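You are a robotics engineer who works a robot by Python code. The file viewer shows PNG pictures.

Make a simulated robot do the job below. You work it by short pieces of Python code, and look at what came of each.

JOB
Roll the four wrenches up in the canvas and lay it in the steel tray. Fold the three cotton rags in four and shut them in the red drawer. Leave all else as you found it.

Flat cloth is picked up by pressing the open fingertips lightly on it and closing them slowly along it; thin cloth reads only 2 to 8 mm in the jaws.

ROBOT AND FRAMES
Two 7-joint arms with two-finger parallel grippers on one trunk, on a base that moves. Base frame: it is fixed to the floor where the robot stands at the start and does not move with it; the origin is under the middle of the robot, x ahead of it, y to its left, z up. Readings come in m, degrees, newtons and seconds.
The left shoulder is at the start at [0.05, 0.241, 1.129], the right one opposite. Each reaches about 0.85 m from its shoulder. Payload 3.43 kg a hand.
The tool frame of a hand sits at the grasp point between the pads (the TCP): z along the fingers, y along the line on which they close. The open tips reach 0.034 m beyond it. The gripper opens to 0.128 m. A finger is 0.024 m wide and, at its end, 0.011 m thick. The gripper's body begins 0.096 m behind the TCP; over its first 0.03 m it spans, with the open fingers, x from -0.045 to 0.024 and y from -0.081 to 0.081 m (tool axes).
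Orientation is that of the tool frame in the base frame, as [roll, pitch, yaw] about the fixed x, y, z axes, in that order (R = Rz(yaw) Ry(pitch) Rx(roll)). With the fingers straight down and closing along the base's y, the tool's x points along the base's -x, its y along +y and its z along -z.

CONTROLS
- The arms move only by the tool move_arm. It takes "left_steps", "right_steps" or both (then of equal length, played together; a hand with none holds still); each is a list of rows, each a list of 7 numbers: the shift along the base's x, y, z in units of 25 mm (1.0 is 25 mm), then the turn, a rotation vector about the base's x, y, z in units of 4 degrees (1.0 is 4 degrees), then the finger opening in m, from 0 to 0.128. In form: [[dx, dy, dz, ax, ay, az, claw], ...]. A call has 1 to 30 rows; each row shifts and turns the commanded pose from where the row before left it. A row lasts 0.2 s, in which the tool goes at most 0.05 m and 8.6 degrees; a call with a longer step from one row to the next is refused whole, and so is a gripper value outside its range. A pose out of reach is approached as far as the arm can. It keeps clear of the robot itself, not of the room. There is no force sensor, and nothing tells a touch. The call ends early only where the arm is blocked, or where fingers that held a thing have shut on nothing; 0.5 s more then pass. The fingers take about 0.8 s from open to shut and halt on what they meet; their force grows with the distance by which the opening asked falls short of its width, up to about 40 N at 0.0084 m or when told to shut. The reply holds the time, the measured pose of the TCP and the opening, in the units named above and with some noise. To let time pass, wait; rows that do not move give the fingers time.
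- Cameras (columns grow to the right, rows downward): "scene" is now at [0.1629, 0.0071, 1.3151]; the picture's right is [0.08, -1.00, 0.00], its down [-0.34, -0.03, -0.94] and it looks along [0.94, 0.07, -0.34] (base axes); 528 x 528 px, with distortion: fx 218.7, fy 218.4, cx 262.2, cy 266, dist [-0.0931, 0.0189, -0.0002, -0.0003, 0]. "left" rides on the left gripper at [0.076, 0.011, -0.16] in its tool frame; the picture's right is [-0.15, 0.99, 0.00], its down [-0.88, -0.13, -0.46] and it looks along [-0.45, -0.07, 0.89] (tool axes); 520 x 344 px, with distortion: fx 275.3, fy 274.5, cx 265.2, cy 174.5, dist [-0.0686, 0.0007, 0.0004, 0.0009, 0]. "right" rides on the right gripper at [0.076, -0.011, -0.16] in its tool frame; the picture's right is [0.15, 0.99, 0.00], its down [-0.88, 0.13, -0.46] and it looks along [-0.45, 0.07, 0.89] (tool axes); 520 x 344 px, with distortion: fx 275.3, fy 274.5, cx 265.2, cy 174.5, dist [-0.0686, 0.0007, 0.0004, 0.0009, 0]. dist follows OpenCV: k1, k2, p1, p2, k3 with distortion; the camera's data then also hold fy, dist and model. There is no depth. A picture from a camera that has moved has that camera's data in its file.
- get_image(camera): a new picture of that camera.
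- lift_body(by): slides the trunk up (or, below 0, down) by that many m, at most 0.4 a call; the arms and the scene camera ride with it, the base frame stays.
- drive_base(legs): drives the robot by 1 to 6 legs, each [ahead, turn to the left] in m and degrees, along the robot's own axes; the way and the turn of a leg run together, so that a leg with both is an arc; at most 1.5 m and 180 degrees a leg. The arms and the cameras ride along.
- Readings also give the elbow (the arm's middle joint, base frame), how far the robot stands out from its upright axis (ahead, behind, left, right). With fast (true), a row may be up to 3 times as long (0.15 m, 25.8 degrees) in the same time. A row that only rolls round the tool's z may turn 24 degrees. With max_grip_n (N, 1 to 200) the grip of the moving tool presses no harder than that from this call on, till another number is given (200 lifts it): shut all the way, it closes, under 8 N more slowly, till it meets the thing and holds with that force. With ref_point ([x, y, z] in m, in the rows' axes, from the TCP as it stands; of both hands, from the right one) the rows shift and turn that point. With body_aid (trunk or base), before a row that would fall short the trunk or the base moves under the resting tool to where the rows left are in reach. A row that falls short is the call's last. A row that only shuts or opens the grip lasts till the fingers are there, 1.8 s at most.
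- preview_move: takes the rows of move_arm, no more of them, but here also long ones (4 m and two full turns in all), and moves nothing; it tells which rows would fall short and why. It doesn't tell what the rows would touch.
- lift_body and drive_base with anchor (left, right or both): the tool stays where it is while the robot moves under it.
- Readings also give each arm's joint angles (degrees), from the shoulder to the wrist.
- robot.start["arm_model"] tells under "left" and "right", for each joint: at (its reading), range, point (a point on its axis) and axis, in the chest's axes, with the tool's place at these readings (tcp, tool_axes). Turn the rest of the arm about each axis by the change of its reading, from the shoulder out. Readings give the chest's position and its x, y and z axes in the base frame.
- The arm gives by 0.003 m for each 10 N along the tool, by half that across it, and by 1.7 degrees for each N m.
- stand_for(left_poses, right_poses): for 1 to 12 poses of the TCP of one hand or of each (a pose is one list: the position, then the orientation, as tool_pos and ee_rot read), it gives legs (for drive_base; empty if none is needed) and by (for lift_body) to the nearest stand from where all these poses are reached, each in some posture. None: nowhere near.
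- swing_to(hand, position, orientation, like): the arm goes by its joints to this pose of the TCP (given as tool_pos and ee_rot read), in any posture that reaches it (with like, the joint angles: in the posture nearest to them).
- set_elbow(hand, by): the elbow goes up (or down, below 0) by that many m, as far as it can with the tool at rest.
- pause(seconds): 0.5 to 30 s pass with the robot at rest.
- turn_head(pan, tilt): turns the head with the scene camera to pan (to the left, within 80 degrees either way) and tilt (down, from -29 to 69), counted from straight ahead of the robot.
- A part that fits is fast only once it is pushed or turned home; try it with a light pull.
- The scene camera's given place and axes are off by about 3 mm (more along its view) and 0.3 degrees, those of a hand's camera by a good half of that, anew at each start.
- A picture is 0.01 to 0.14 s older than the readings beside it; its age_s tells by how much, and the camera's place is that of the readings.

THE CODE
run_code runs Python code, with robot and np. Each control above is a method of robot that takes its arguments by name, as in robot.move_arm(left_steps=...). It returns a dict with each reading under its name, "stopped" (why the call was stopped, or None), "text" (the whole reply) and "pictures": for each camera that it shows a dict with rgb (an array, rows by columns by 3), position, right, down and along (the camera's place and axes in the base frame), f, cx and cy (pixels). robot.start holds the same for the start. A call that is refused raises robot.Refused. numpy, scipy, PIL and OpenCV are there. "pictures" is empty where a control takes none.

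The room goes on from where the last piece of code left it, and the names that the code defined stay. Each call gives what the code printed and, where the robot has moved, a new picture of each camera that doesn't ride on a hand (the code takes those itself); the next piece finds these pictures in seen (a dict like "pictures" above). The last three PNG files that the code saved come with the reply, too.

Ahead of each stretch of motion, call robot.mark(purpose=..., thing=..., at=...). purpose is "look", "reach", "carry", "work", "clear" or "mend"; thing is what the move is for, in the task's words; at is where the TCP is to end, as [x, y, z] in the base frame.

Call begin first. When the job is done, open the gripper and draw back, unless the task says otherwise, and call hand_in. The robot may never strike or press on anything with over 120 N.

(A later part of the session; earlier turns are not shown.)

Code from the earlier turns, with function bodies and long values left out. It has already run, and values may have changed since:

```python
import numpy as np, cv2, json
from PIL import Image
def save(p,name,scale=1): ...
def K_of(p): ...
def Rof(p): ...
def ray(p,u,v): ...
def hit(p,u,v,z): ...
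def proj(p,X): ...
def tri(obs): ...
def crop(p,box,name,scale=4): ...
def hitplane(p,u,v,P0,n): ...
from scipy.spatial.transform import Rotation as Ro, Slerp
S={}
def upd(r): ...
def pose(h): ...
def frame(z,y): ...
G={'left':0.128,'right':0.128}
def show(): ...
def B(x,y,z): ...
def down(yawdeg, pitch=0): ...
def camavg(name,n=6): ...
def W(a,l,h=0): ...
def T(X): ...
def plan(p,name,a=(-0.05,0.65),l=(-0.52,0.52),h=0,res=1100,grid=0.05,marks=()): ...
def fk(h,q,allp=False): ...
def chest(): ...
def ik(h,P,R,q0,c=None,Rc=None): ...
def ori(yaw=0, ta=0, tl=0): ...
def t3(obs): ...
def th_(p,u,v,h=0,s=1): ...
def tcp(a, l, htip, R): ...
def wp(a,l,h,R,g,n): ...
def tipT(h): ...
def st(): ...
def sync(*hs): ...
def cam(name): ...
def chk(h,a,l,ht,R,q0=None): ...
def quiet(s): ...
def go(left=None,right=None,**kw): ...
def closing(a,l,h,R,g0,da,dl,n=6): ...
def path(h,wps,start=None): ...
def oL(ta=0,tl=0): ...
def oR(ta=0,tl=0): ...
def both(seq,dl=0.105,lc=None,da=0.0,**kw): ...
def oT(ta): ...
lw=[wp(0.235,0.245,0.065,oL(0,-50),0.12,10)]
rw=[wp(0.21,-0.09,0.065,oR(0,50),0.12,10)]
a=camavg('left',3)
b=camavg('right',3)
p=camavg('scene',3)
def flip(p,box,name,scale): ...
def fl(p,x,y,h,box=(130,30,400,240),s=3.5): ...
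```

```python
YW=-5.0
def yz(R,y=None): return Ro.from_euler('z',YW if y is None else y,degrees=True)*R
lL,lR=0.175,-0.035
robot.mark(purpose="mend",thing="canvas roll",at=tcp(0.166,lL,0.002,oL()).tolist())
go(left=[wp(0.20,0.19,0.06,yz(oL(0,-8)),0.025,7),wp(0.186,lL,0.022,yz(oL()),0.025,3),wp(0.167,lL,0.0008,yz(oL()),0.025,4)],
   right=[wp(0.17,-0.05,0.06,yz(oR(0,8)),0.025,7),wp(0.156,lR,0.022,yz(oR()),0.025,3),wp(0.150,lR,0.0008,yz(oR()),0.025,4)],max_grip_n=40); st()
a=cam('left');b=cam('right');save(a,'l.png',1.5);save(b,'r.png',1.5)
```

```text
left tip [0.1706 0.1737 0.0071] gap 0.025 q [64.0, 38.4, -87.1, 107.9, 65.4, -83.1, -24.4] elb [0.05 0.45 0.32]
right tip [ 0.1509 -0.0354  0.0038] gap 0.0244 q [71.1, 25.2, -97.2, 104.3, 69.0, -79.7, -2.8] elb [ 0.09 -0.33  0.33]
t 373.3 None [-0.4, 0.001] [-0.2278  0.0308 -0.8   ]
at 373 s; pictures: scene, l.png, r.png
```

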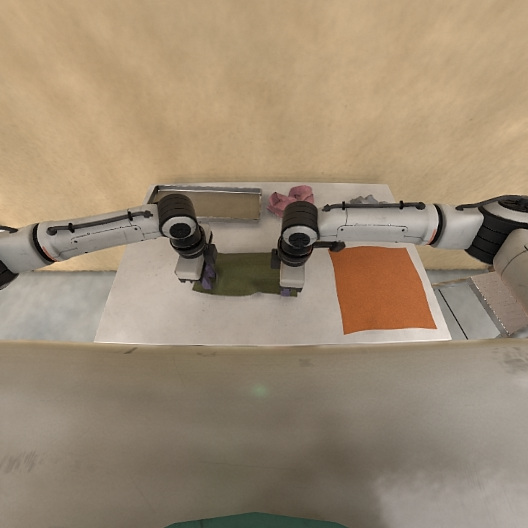

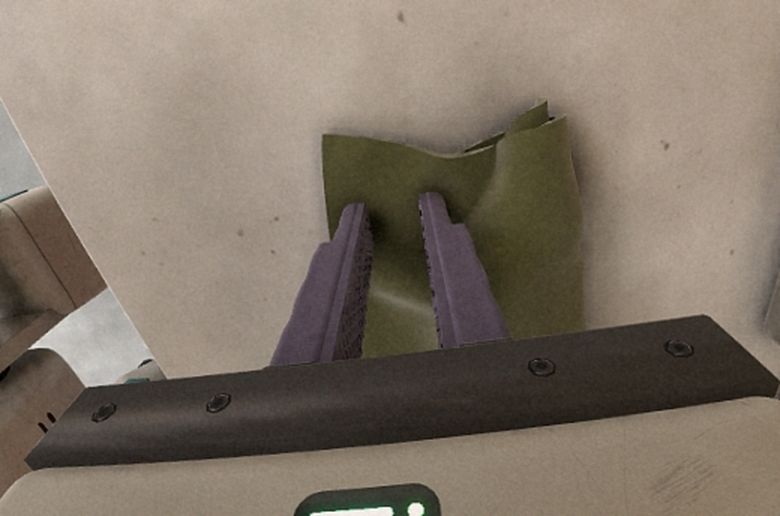

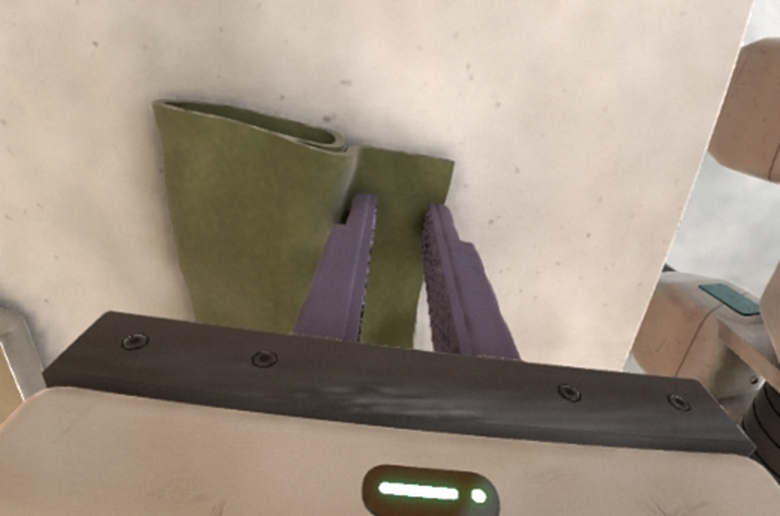

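```python
print(th_(a,323,137,0.004,1.5),th_(a,329,235,0.004,1.5),th_(a,466,150,0.008,1.5))
go(left=[wp(0.169,lL,0.012,yz(oL()),0.025,1),wp(0.158,lL,0.011,yz(oL()),0.025,1),wp(0.157,lL,0.0008,yz(oL()),0.025,2)]); st()
if tipT('left')[2]<0.0048:
    go(left=[wp(0.165,lL,0.0008,yz(oL()),0,5),(None,None,0,2)],right=[wp(0.158,lR,0.0008,yz(oR()),0,5),(None,None,0,2)]); st()
a=cam('left');b=cam('right');save(a,'l.png',1.5);save(b,'r.png',1.5)
```

```text
[0.1449 0.221  0.004 ] [0.1327 0.1724 0.004 ] [0.2087 0.2003 0.008 ]
left tip [0.1594 0.1742 0.0071] gap 0.0248 q [63.4, 39.3, -87.2, 110.0, 65.0, -83.4, -23.2] elb [0.04 0.45 0.32]
right tip [ 0.1508 -0.0354  0.0039] gap 0.0244 q [71.1, 25.2, -97.2, 104.3, 69.0, -79.7, -2.8] elb [ 0.09 -0.33  0.33]
t 374.4 None [-0.4, 0.001] [-0.2278  0.0308 -0.8   ]
at 374 s; pictures: scene, l.png, r.png
```

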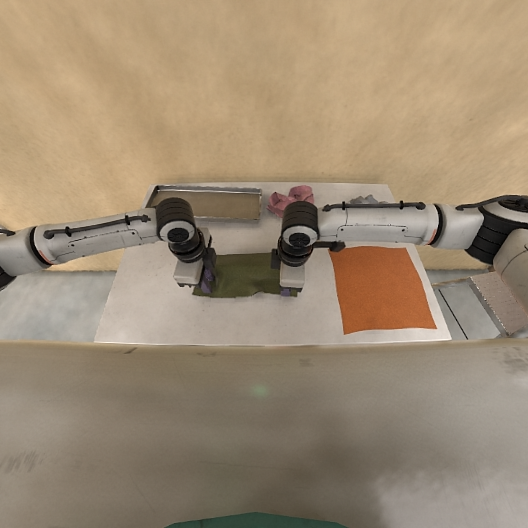

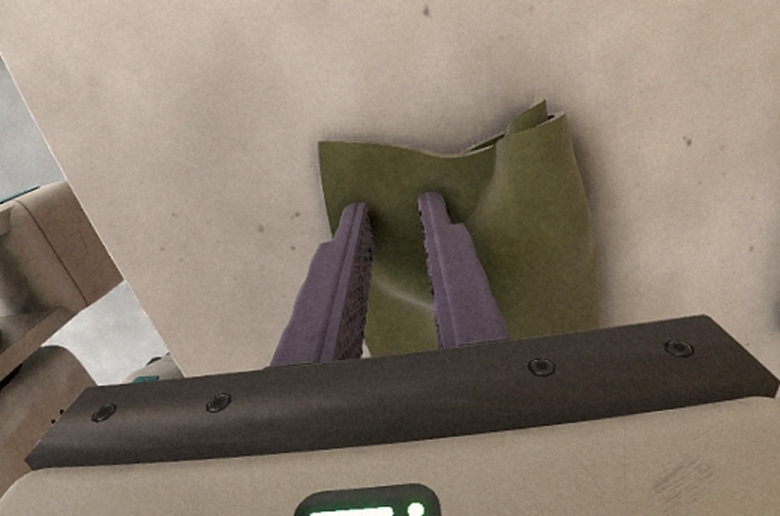

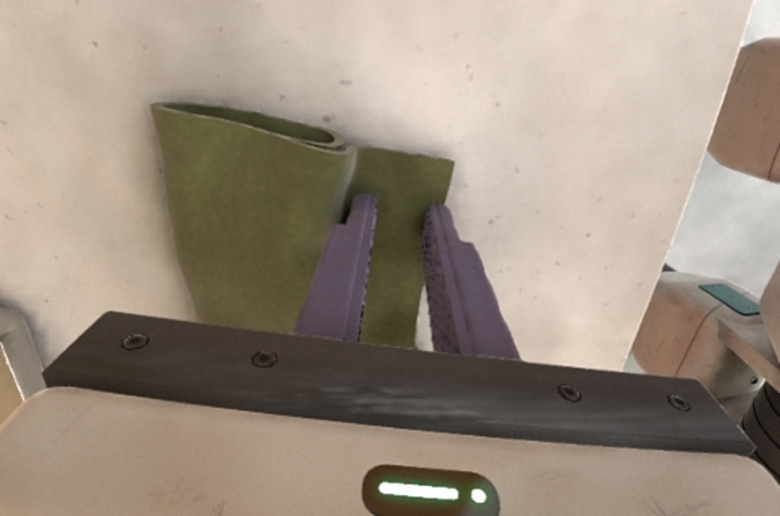

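```python
a=camavg('left',5);crop(a,(190,50,420,250),'l.png',4.5)
p=camavg('scene',5);crop(p,(170,230,330,320),'c1.png',6)
print(th_(a,319,142,0.004,1.5),th_(a,331,232,0.004,1.5),th_(a,368,350,0.004,1.5),th_(a,466,150,0.008,1.5),th_(a,598,300,0.012,1.5))
```

```text
[0.1313 0.2198 0.004 ] [0.123  0.1743 0.004 ] [0.1212 0.0946 0.004 ] [0.1976 0.2008 0.008 ] [0.2563 0.103  0.012 ]
at 374 s; pictures: l.png, c1.png
```

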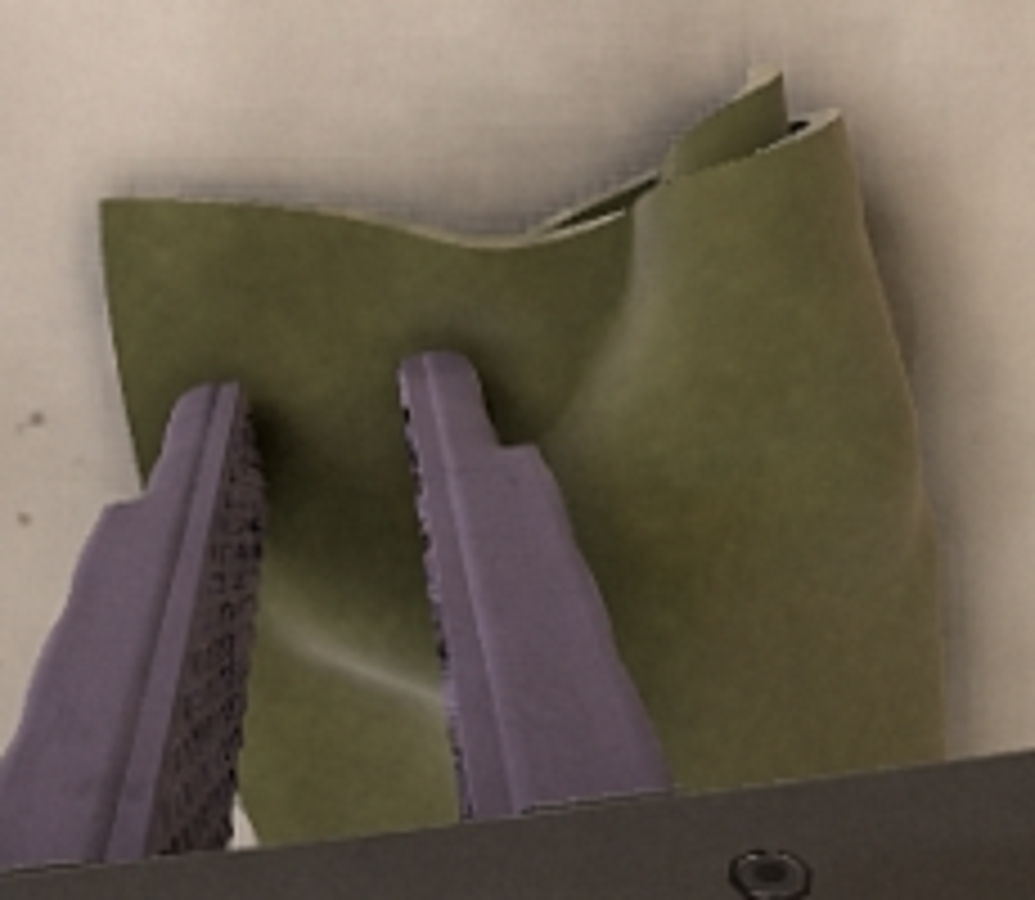

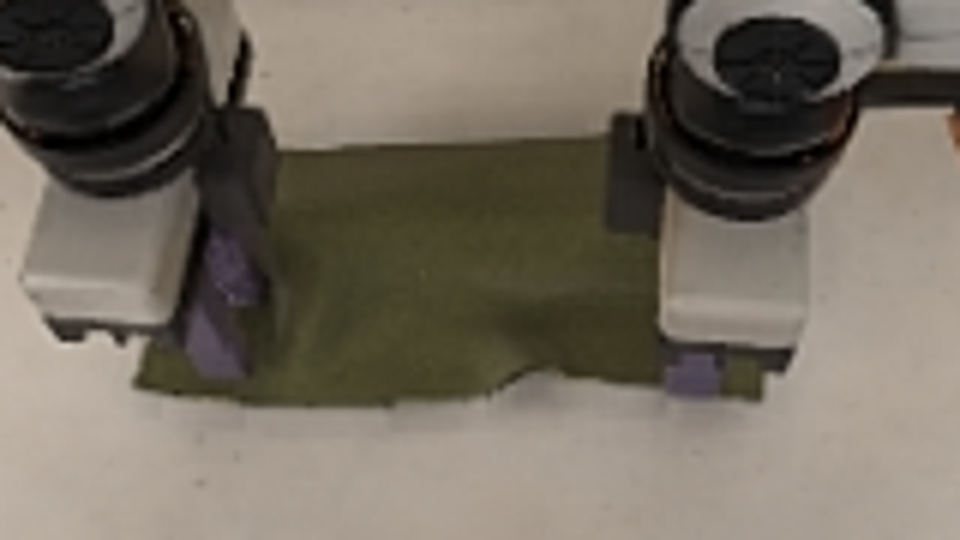

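```python
go(left=[wp(0.158,lL,0.032,yz(oL()),0.025,2),wp(0.142,lL,0.032,yz(oL()),0.025,1)])
a=cam('left');crop(a,(190,50,420,250),'l.png',4)
plan(a,'pl1.png',a=(0.08,0.30),l=(0.04,0.26),res=660,h=0.004,grid=0.02)
```

```text
at 376 s; pictures: scene, l.png, pl1.png
```

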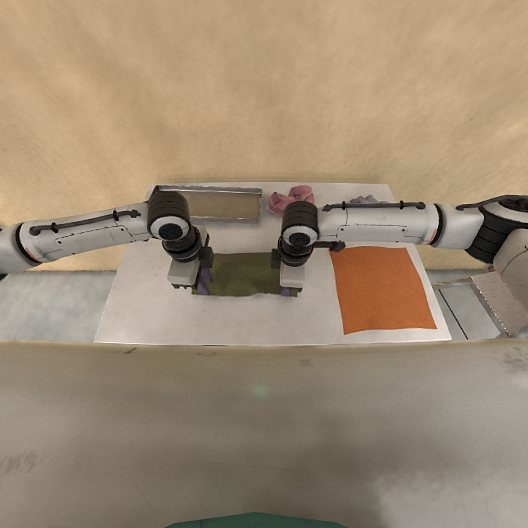

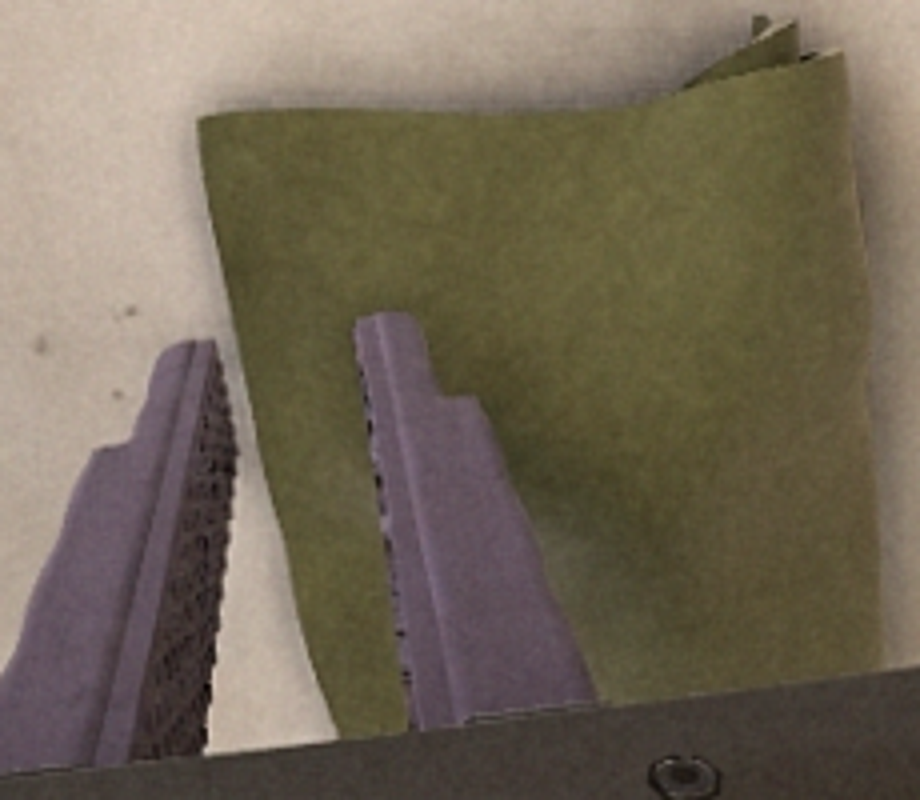

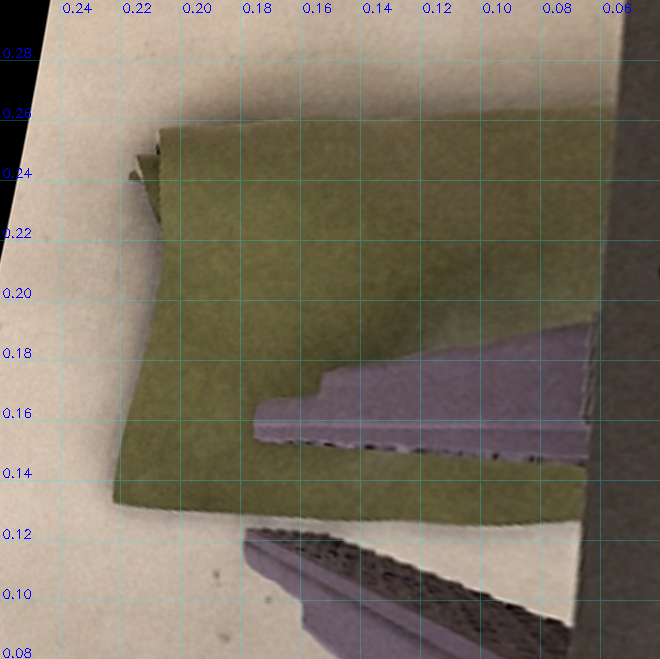

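```python
go(left=[wp(0.144,lL,0.010,oL(),0.025,2),wp(0.144,lL,0.0008,oL(),0.025,2)]); st()
if tipT('left')[2]<0.0048:
    go(left=[wp(0.152,lL,0.0008,oL(),0,5),(None,None,0,2)],right=[wp(0.158,lR,0.0008,oR(),0,5),(None,None,0,2)]); st()
a=cam('left');b=cam('right');save(a,'l.png',1.5);save(b,'r.png',1.5)
```

```text
left tip [0.1456 0.1745 0.0041] gap 0.0246 q [61.8, 39.7, -86.6, 112.0, 64.1, -84.4, -16.9] elb [0.04 0.45 0.31]
right tip [ 0.1507 -0.0354  0.004 ] gap 0.0244 q [71.2, 25.2, -97.2, 104.4, 69.0, -79.7, -2.8] elb [ 0.09 -0.33  0.33]
t 377.1 None [-0.4, 0.001] [-0.2278  0.0308 -0.8   ]
left tip [0.1518 0.1736 0.0034] gap 0.0056 q [62.0, 39.0, -86.4, 110.3, 64.7, -84.3, -17.9] elb [0.04 0.45 0.31]
right tip [ 0.1568 -0.0347  0.0036] gap 0.005 q [71.6, 24.8, -97.3, 102.6, 70.2, -79.2, -9.4] elb [ 0.09 -0.32  0.34]
t 378.5 None [-0.4, 0.001] [-0.2278  0.0308 -0.8   ]
at 379 s; pictures: scene, l.png, r.png
```

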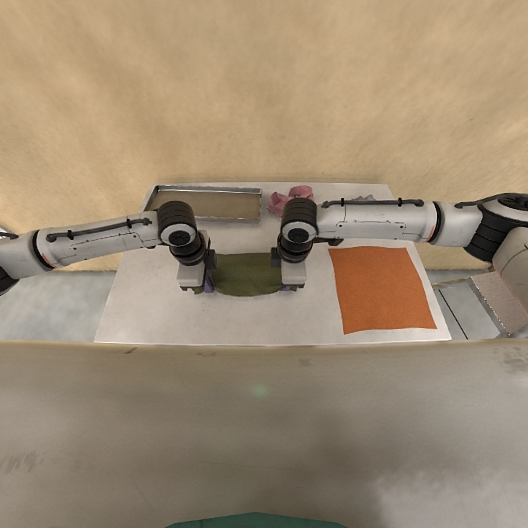

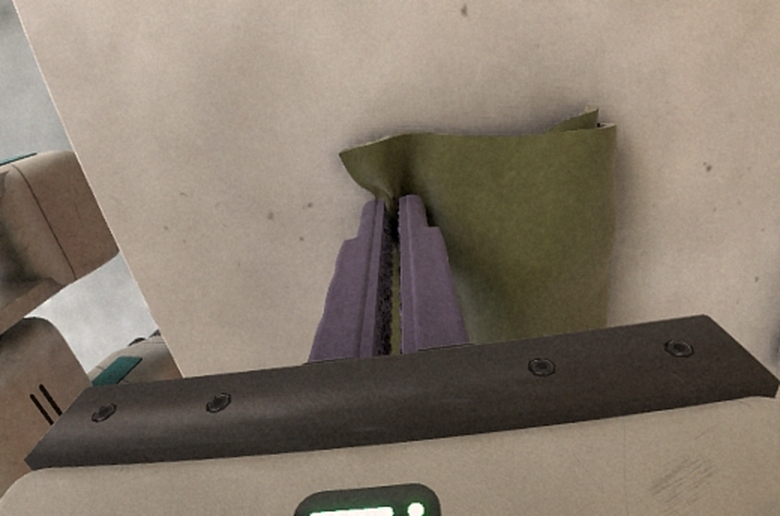

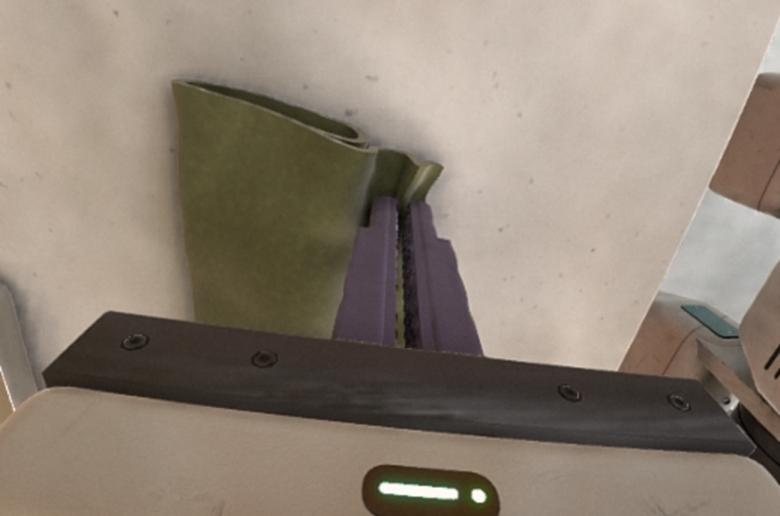

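```python
LC=0.07
robot.mark(purpose="mend",thing="canvas roll",at=tcp(0.20,lL,0.165,oL()).tolist())
both([(0.158,0.05,0,0,3),(0.18,0.105,0,0,3),(0.21,0.14,0,0,3),(0.205,0.16,0,0,3)],da=0.002); st()
a=cam('left');b=cam('right');crop(a,(160,30,360,170),'l.png',4);crop(b,(170,30,370,170),'r.png',4)
p=camavg('scene',3);crop(p,(160,200,340,330),'c1.png',5.5)
```

```text
left tip [0.2063 0.1743 0.1595] gap 0.0034 q [78.4, 36.5, -75.5, 105.7, 83.0, -99.7, -22.3] elb [0.07 0.44 0.38]
right tip [ 0.207  -0.0352  0.1605] gap 0.005 q [86.5, 24.2, -85.5, 99.0, 87.3, -93.4, -15.4] elb [ 0.11 -0.32  0.41]
t 381.4 None [-0.4, 0.001] [-0.2278  0.0308 -0.8   ]
at 382 s; pictures: scene, l.png, r.png, c1.png
```

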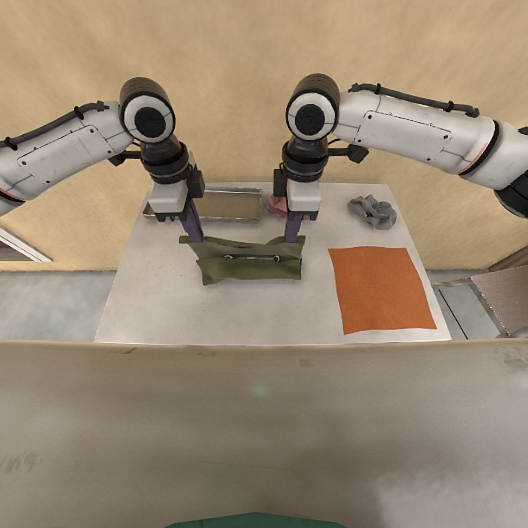

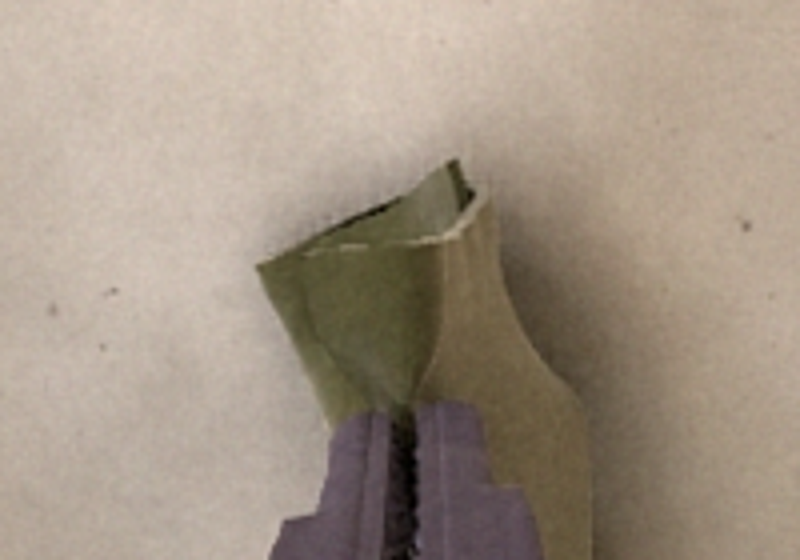

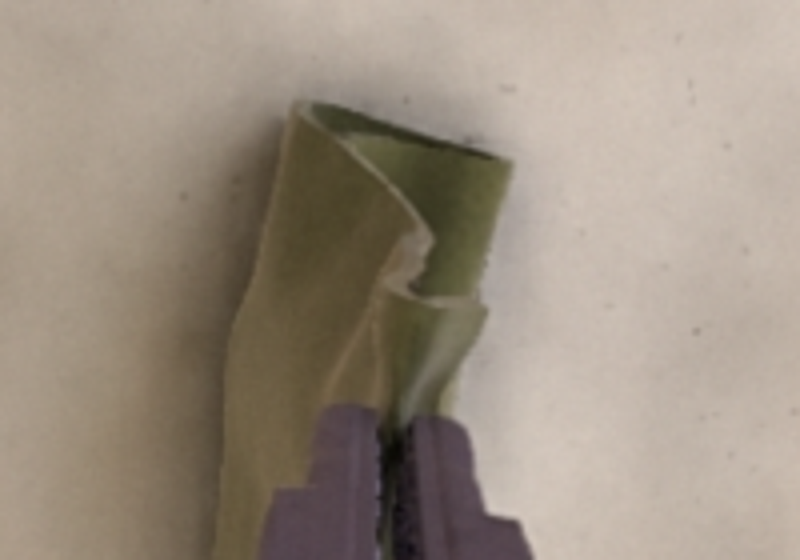

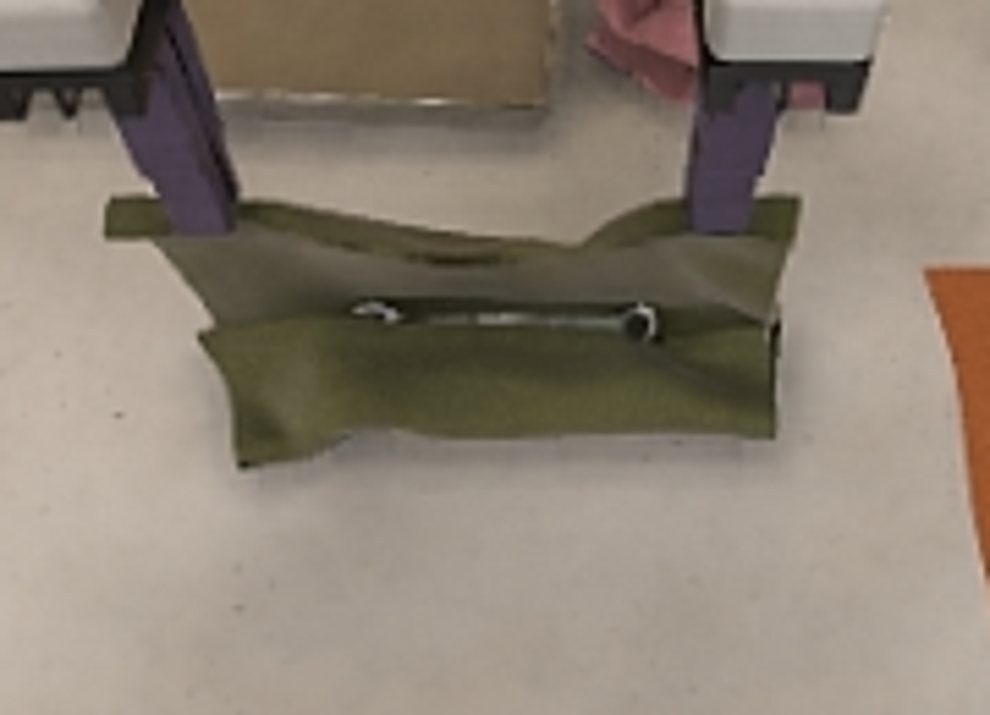

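```python
robot.mark(purpose="mend",thing="canvas roll",at=tcp(0.103,lL,0.015,oL()).tolist())
both([(0.185,0.160,0,0,2),(0.142,0.130,0,0,3),(0.110,0.082,0,0,3),(0.100,0.04,0,0,3),(0.102,0.015,0,0,2)],da=0.002); st()
a=cam('left');b=cam('right');save(a,'l.png',1.5);save(b,'r.png',1.5)
p=camavg('scene',3);crop(p,(160,220,340,350),'c1.png',5.5)
```

```text
left tip [0.1031 0.1738 0.0142] gap 0.0034 q [61.3, 42.1, -88.1, 121.1, 62.8, -86.2, -10.1] elb [0.03 0.46 0.31]
right tip [ 0.1038 -0.0354  0.015 ] gap 0.005 q [72.0, 26.6, -99.3, 114.2, 67.9, -81.1, 0.6] elb [ 0.09 -0.33  0.34]
t 384.8 None [-0.4, 0.001] [-0.2278  0.0308 -0.8   ]
at 385 s; pictures: scene, l.png, r.png, c1.png
```

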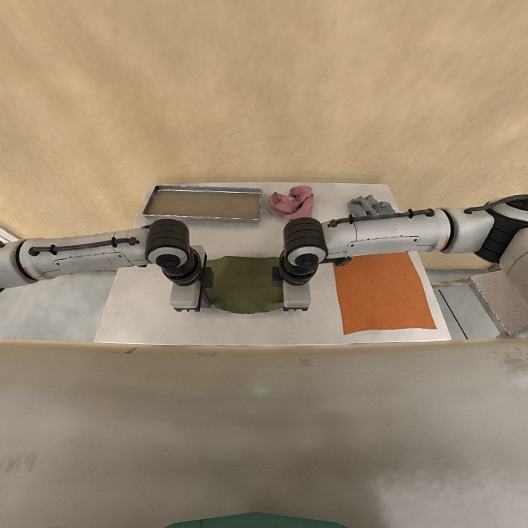

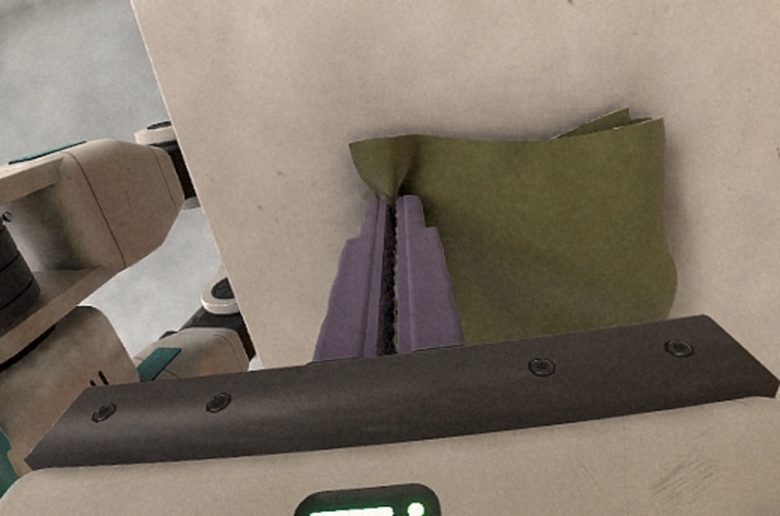

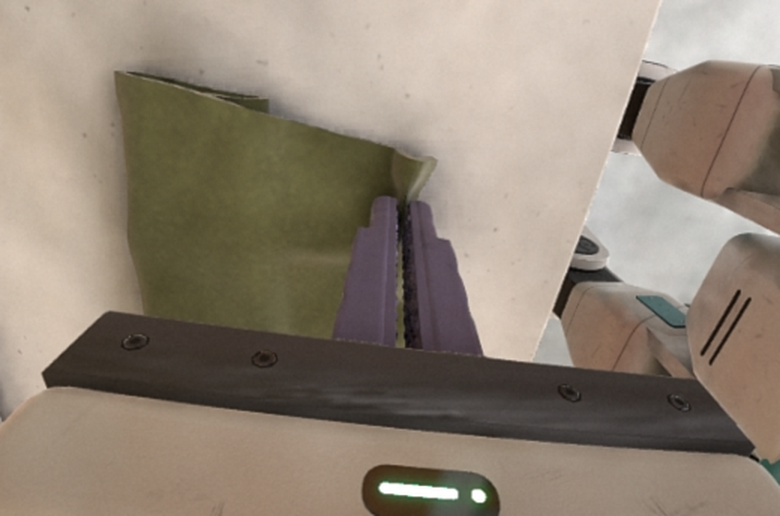

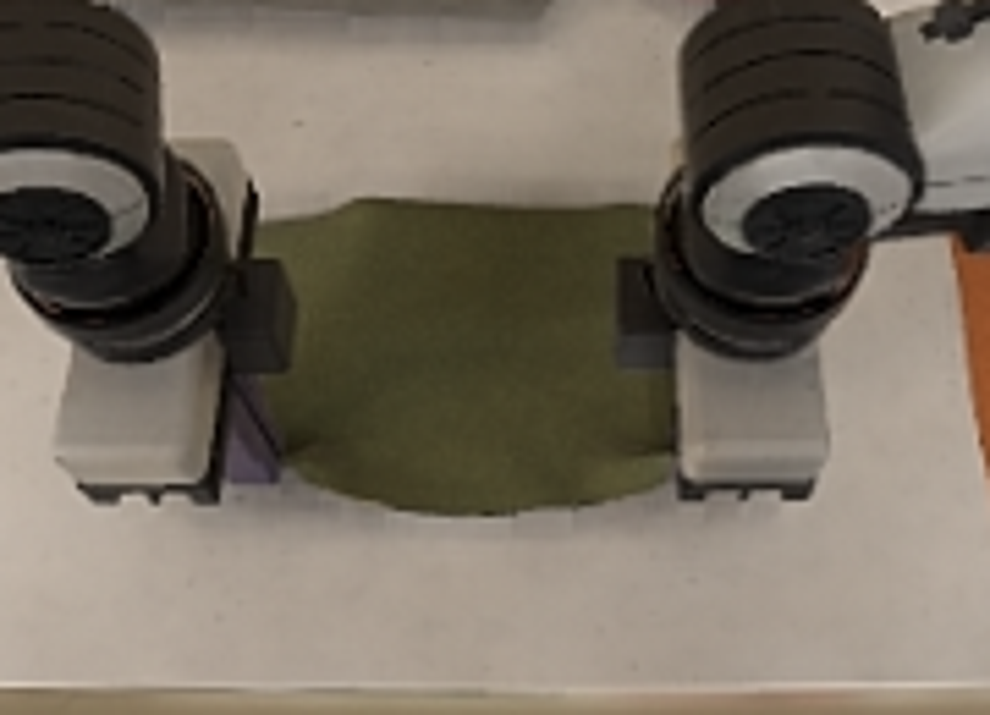

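```python
both([(0.102,0.012,0,0.028,2),(0.102,0.012,0,0.028,1),(0.082,0.014,0,0.028,2),(0.08,0.05,0,0.028,2)],da=0.002)
robot.mark(purpose="reach",thing="canvas roll",at=tcp(0.20,0.18,0.002,oL(0,-10)).tolist())
go(left=[wp(0.20,0.20,0.05,oL(0,-20),0.10,6)],right=[wp(0.205,-0.07,0.05,oR(0,20),0.10,6)]); st()
a=camavg('left',3);b=camavg('right',3);p=camavg('scene',3)
flip(a,(130,20,400,230),'l.png',3.5);flip(b,(130,20,400,230),'r.png',3.5)
plan(p,'plan.png',a=(0.03,0.33),l=(-0.15,0.30),res=900,h=0.01,grid=0.02)
```

```text
left tip [0.1994 0.1996 0.0501] gap 0.0998 q [61.8, 53.8, -77.1, 105.3, 84.8, -69.4, -42.4] elb [-0.    0.51  0.34]
right tip [ 0.205  -0.0708  0.0512] gap 0.0998 q [70.9, 43.9, -88.3, 103.1, 85.1, -64.9, -33.3] elb [ 0.04 -0.41  0.35]
t 388.9 None [-0.4, 0.001] [-0.2278  0.0308 -0.8   ]
at 389 s; pictures: scene, l.png, r.png, plan.png
```

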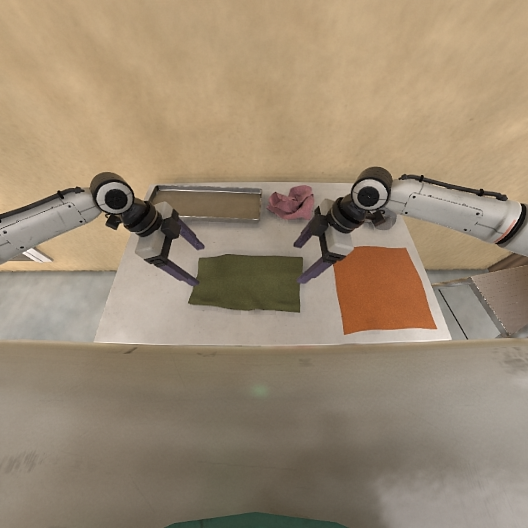

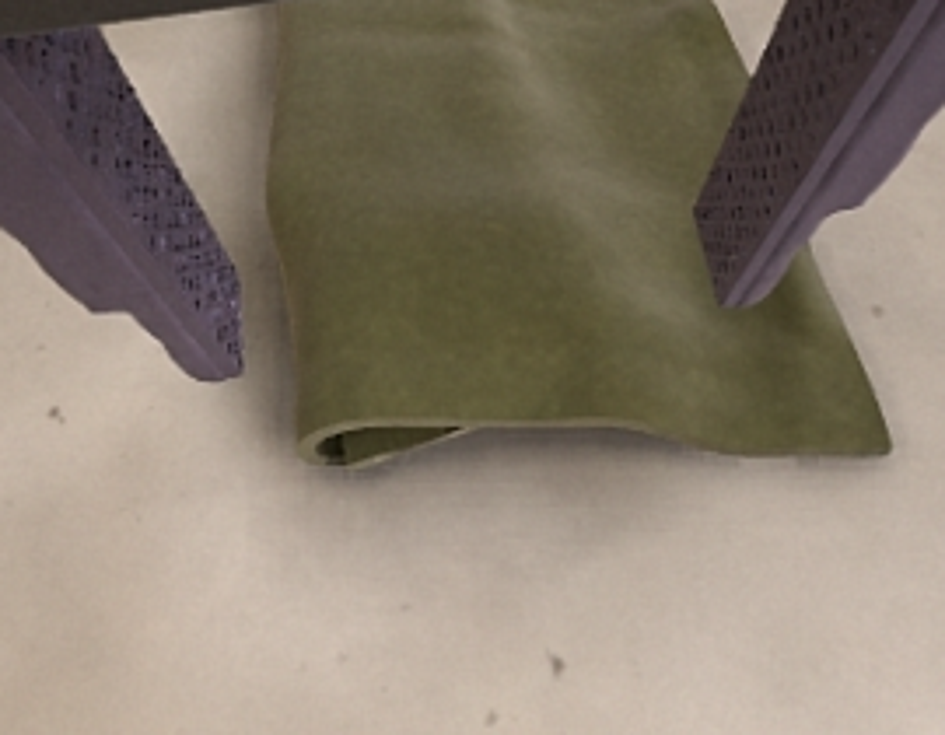

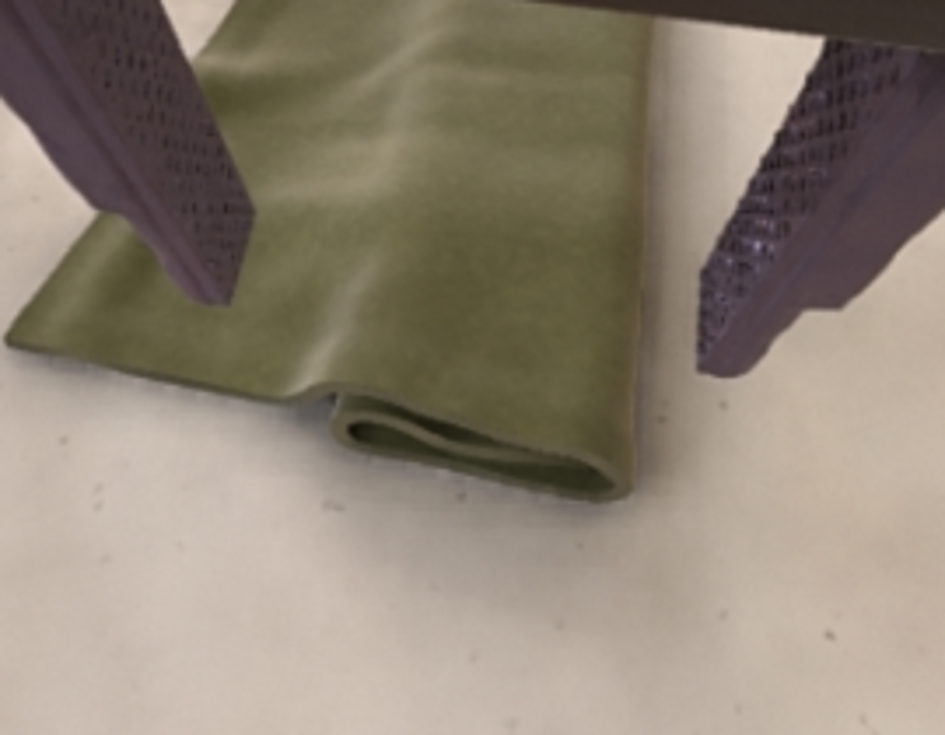

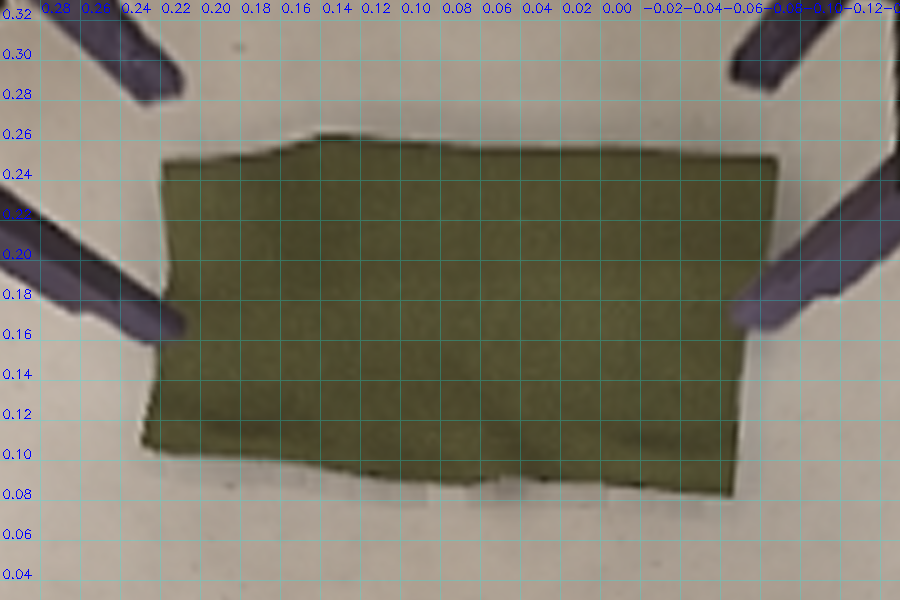

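```python
bx=(130,20,400,230)
print('L far',fl(a,297,448,0.008,bx),fl(a,290,300,0.008,bx),fl(a,268,190,0.01,bx),'ridge',fl(a,640,425,0.016,bx),fl(a,620,270,0.014,bx),fl(a,540,130,0.014,bx),'foot',fl(a,720,452,0.004,bx),'corner',fl(a,890,450,0.003,bx))
print('R far',fl(b,633,480,0.006,bx),fl(b,642,200,0.008,bx),'nose',fl(b,332,435,0.007,bx),'slope',fl(b,315,360,0.008,bx),fl(b,365,270,0.008,bx),fl(b,390,100,0.01,bx),'corner',fl(b,6,343,0.003,bx))
for nm,l_,tl_,h_ in(('left',0.346,-10,'L'),('right',0.122,30,'R'),('right',0.122,38,'R')):
    for ta in(20,28):
        R=yz((oL if h_=='L' else oR)(ta,tl_),-4.4); chk(nm,0.474+(0.009 if h_=='L' else -0.009),l_,0.05,R)
```

```text
L far [0.2435 0.2045 0.008 ] [0.245  0.1568 0.008 ] [0.2513 0.1125 0.01  ] ridge [0.1634 0.2171 0.016 ] [0.1555 0.1676 0.014 ] [0.1653 0.1052 0.014 ] foot [0.1437 0.2203 0.004 ] corner [0.1033 0.2267 0.003 ]
R far [ 0.2483 -0.085   0.006 ] [0.2486 0.0109 0.008 ] nose [ 0.176  -0.0856  0.007 ] slope [ 0.1666 -0.0654  0.008 ] [ 0.1723 -0.0328  0.008 ] [0.164  0.0418 0.01  ] corner [ 0.0843 -0.0716  0.003 ]
left (0.483, 0.346, 0.05) 0.0 0.0 [  74.   23.  -73.   23.   88.  -62. -102.] [0.1  0.38 0.35]
left (0.483, 0.346, 0.05) 0.0 0.0 [ 69.  35. -73.  46.  84. -53. -91.] [0.07 0.43 0.34]
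right (0.46499999999999997, 0.122, 0.05) 1.6 0.5 [ 73. -16. -71.   8.  88. -47. -79.] [ 0.1  -0.11  0.35]
right (0.46499999999999997, 0.122, 0.05) 0.0 0.0 [ 71.  -3. -86.  36.  81. -38. -57.] [ 0.11 -0.18  0.33]
right (0.46499999999999997, 0.122, 0.05) 1.7 0.6 [ 71. -13. -73.   8. 104. -46. -91.] [ 0.1  -0.12  0.34]
right (0.46499999999999997, 0.122, 0.05) 0.0 0.0 [ 67.  -1. -78.  34.  91. -36. -75.] [ 0.1  -0.19  0.31]
at 389 s; pictures: none, as the robot has not moved
```

```python
gL,gR=0.176,-0.055
go(left=[wp(0.198,gL,0.035,oL(),0.104,4),wp(0.198,gL,0.010,oL(),0.104,2),wp(0.198,gL,0.002,oL(),0.104,2)],
   right=[wp(0.208,gR,0.035,oR(),0.096,4),wp(0.208,gR,0.010,oR(),0.096,2),wp(0.208,gR,0.002,oR(),0.096,2)]); st()
a=cam('left');b=cam('right');save(a,'l.png',1.5);save(b,'r.png',1.5)
```

```text
left tip [0.1979 0.1755 0.0031] gap 0.1036 q [65.0, 35.6, -86.4, 99.8, 68.3, -82.9, -25.0] elb [0.06 0.44 0.32]
right tip [ 0.2083 -0.0554  0.0041] gap 0.0958 q [74.0, 25.1, -97.3, 93.1, 74.5, -77.0, -19.5] elb [ 0.09 -0.32  0.35]
t 391.2 None [-0.4, 0.001] [-0.2278  0.0308 -0.8   ]
at 391 s; pictures: scene, l.png, r.png
```

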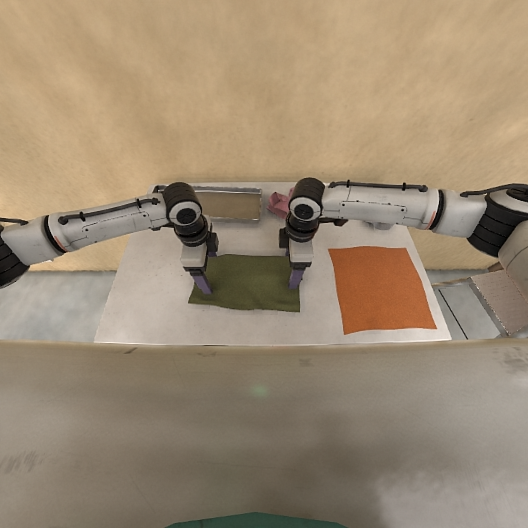

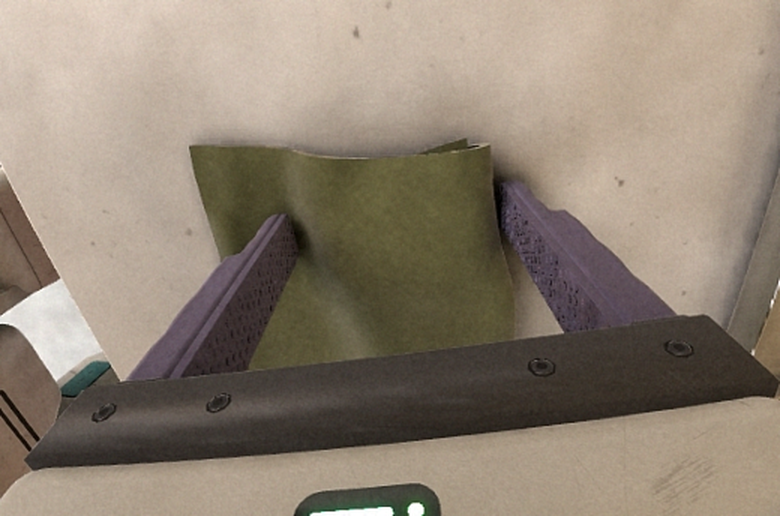

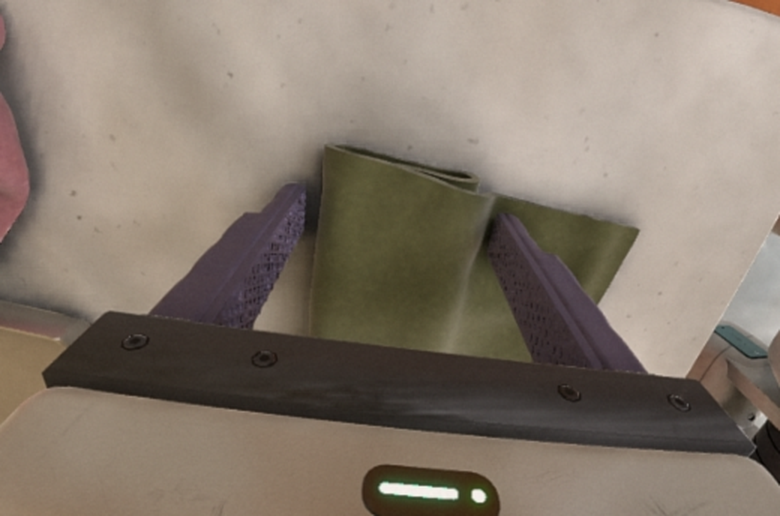

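```python
go(left=[wp(0.203,gL,0.0025,oL(),0.03,10),(None,None,0,3),(None,None,0,2)],right=[wp(0.208,gR,0.002,oR(),0.03,10),(None,None,0,3),(None,None,0,2)],max_grip_n=40); st()
a=cam('left');b=cam('right');save(a,'l.png',1.5);save(b,'r.png',1.5)
p=camavg('scene',3);crop(p,(160,220,340,350),'c1.png',5.5)
```

```text
left tip [0.2026 0.1736 0.0036] gap 0.013 q [65.0, 35.4, -86.1, 99.2, 68.2, -82.6, -25.4] elb [0.06 0.43 0.32]
right tip [ 0.2076 -0.0541  0.0041] gap 0.0139 q [73.8, 25.3, -97.2, 93.6, 74.1, -76.7, -19.2] elb [ 0.09 -0.33  0.35]
t 402.3 None [-0.4, 0.001] [-0.2278  0.0308 -0.8   ]
at 402 s; pictures: scene, l.png, r.png, c1.png
```

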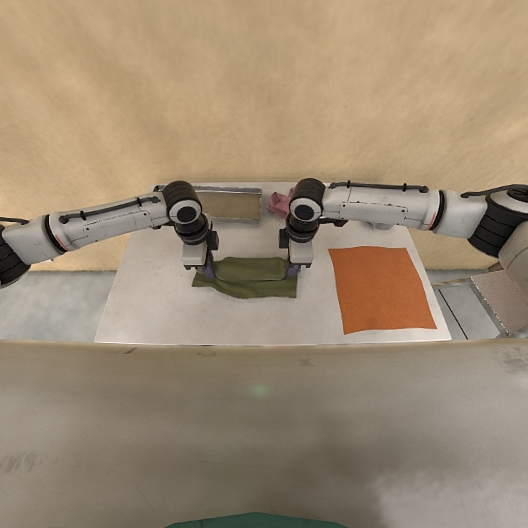

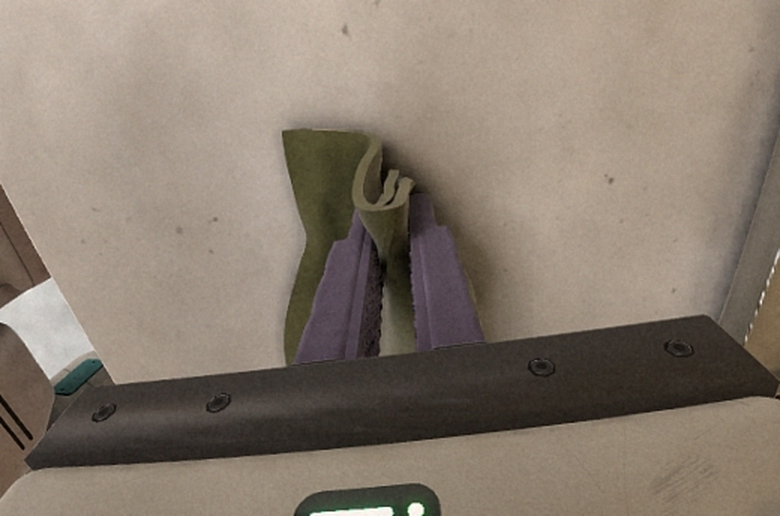

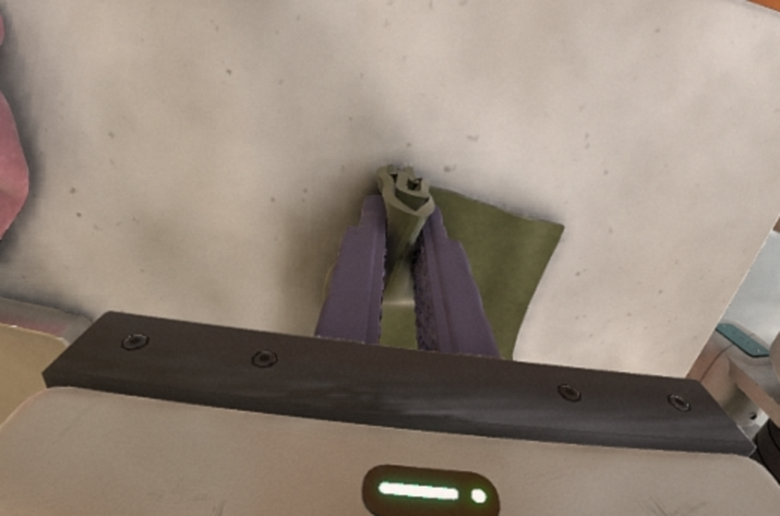

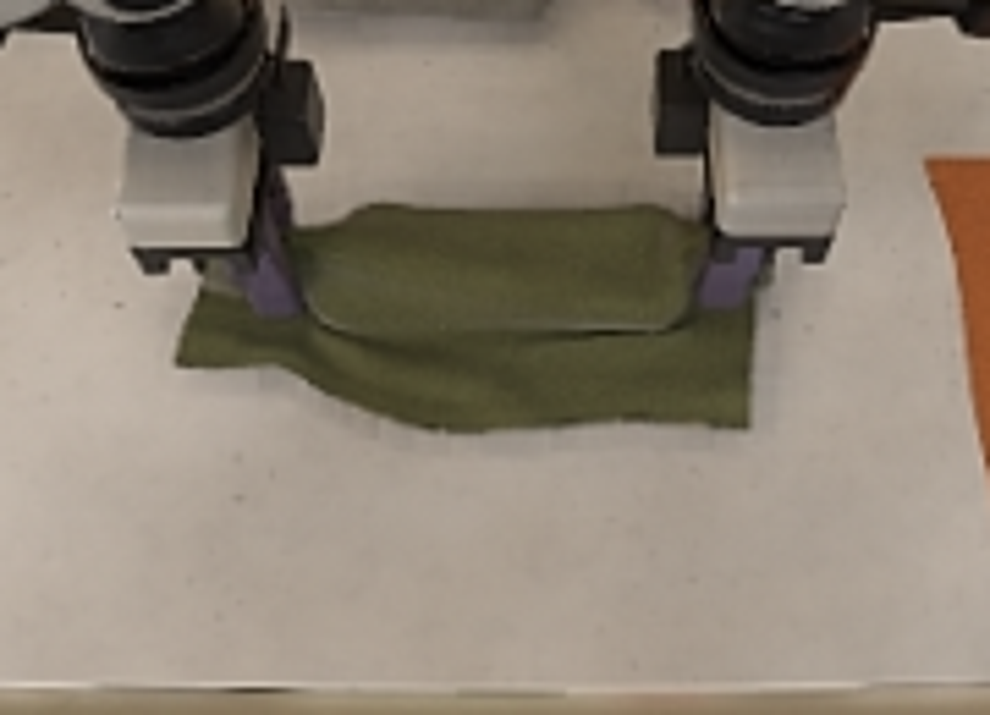

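```python
def ends(seq,**kw):
    return go(left=[wp(a_-0.002,gL,h_,oL(t_),g_,n) for a_,h_,t_,g_,n in seq],right=[wp(a_+0.002,gR,h_,oR(t_),g_,n) for a_,h_,t_,g_,n in seq],**kw)
robot.mark(purpose="work",thing="canvas roll",at=tcp(0.20,gL,0.014,oL(15)).tolist())
ends([(0.206,0.02,0,0,2),(0.225,0.06,6,0,3),(0.27,0.088,16,0,3),(0.315,0.085,25,0,3)]); st()
a=cam('left');b=cam('right');save(a,'l.png',1.5);save(b,'r.png',1.5)
p=cam('scene');crop(p,(160,180,340,310),'c1.png',5.5)
```

```text
left tip [0.3114 0.1736 0.084 ] gap 0.0126 q [71.6, 36.9, -85.2, 104.4, 51.1, -78.5, -20.0] elb [0.07 0.44 0.35]
right tip [ 0.3156 -0.0544  0.0853] gap 0.0133 q [81.5, 26.6, -97.1, 98.6, 56.6, -74.3, -11.6] elb [ 0.1  -0.33  0.38]
t 405.0 None [-0.4, 0.001] [-0.2278  0.0308 -0.8   ]
at 406 s; pictures: scene, l.png, r.png, c1.png
```

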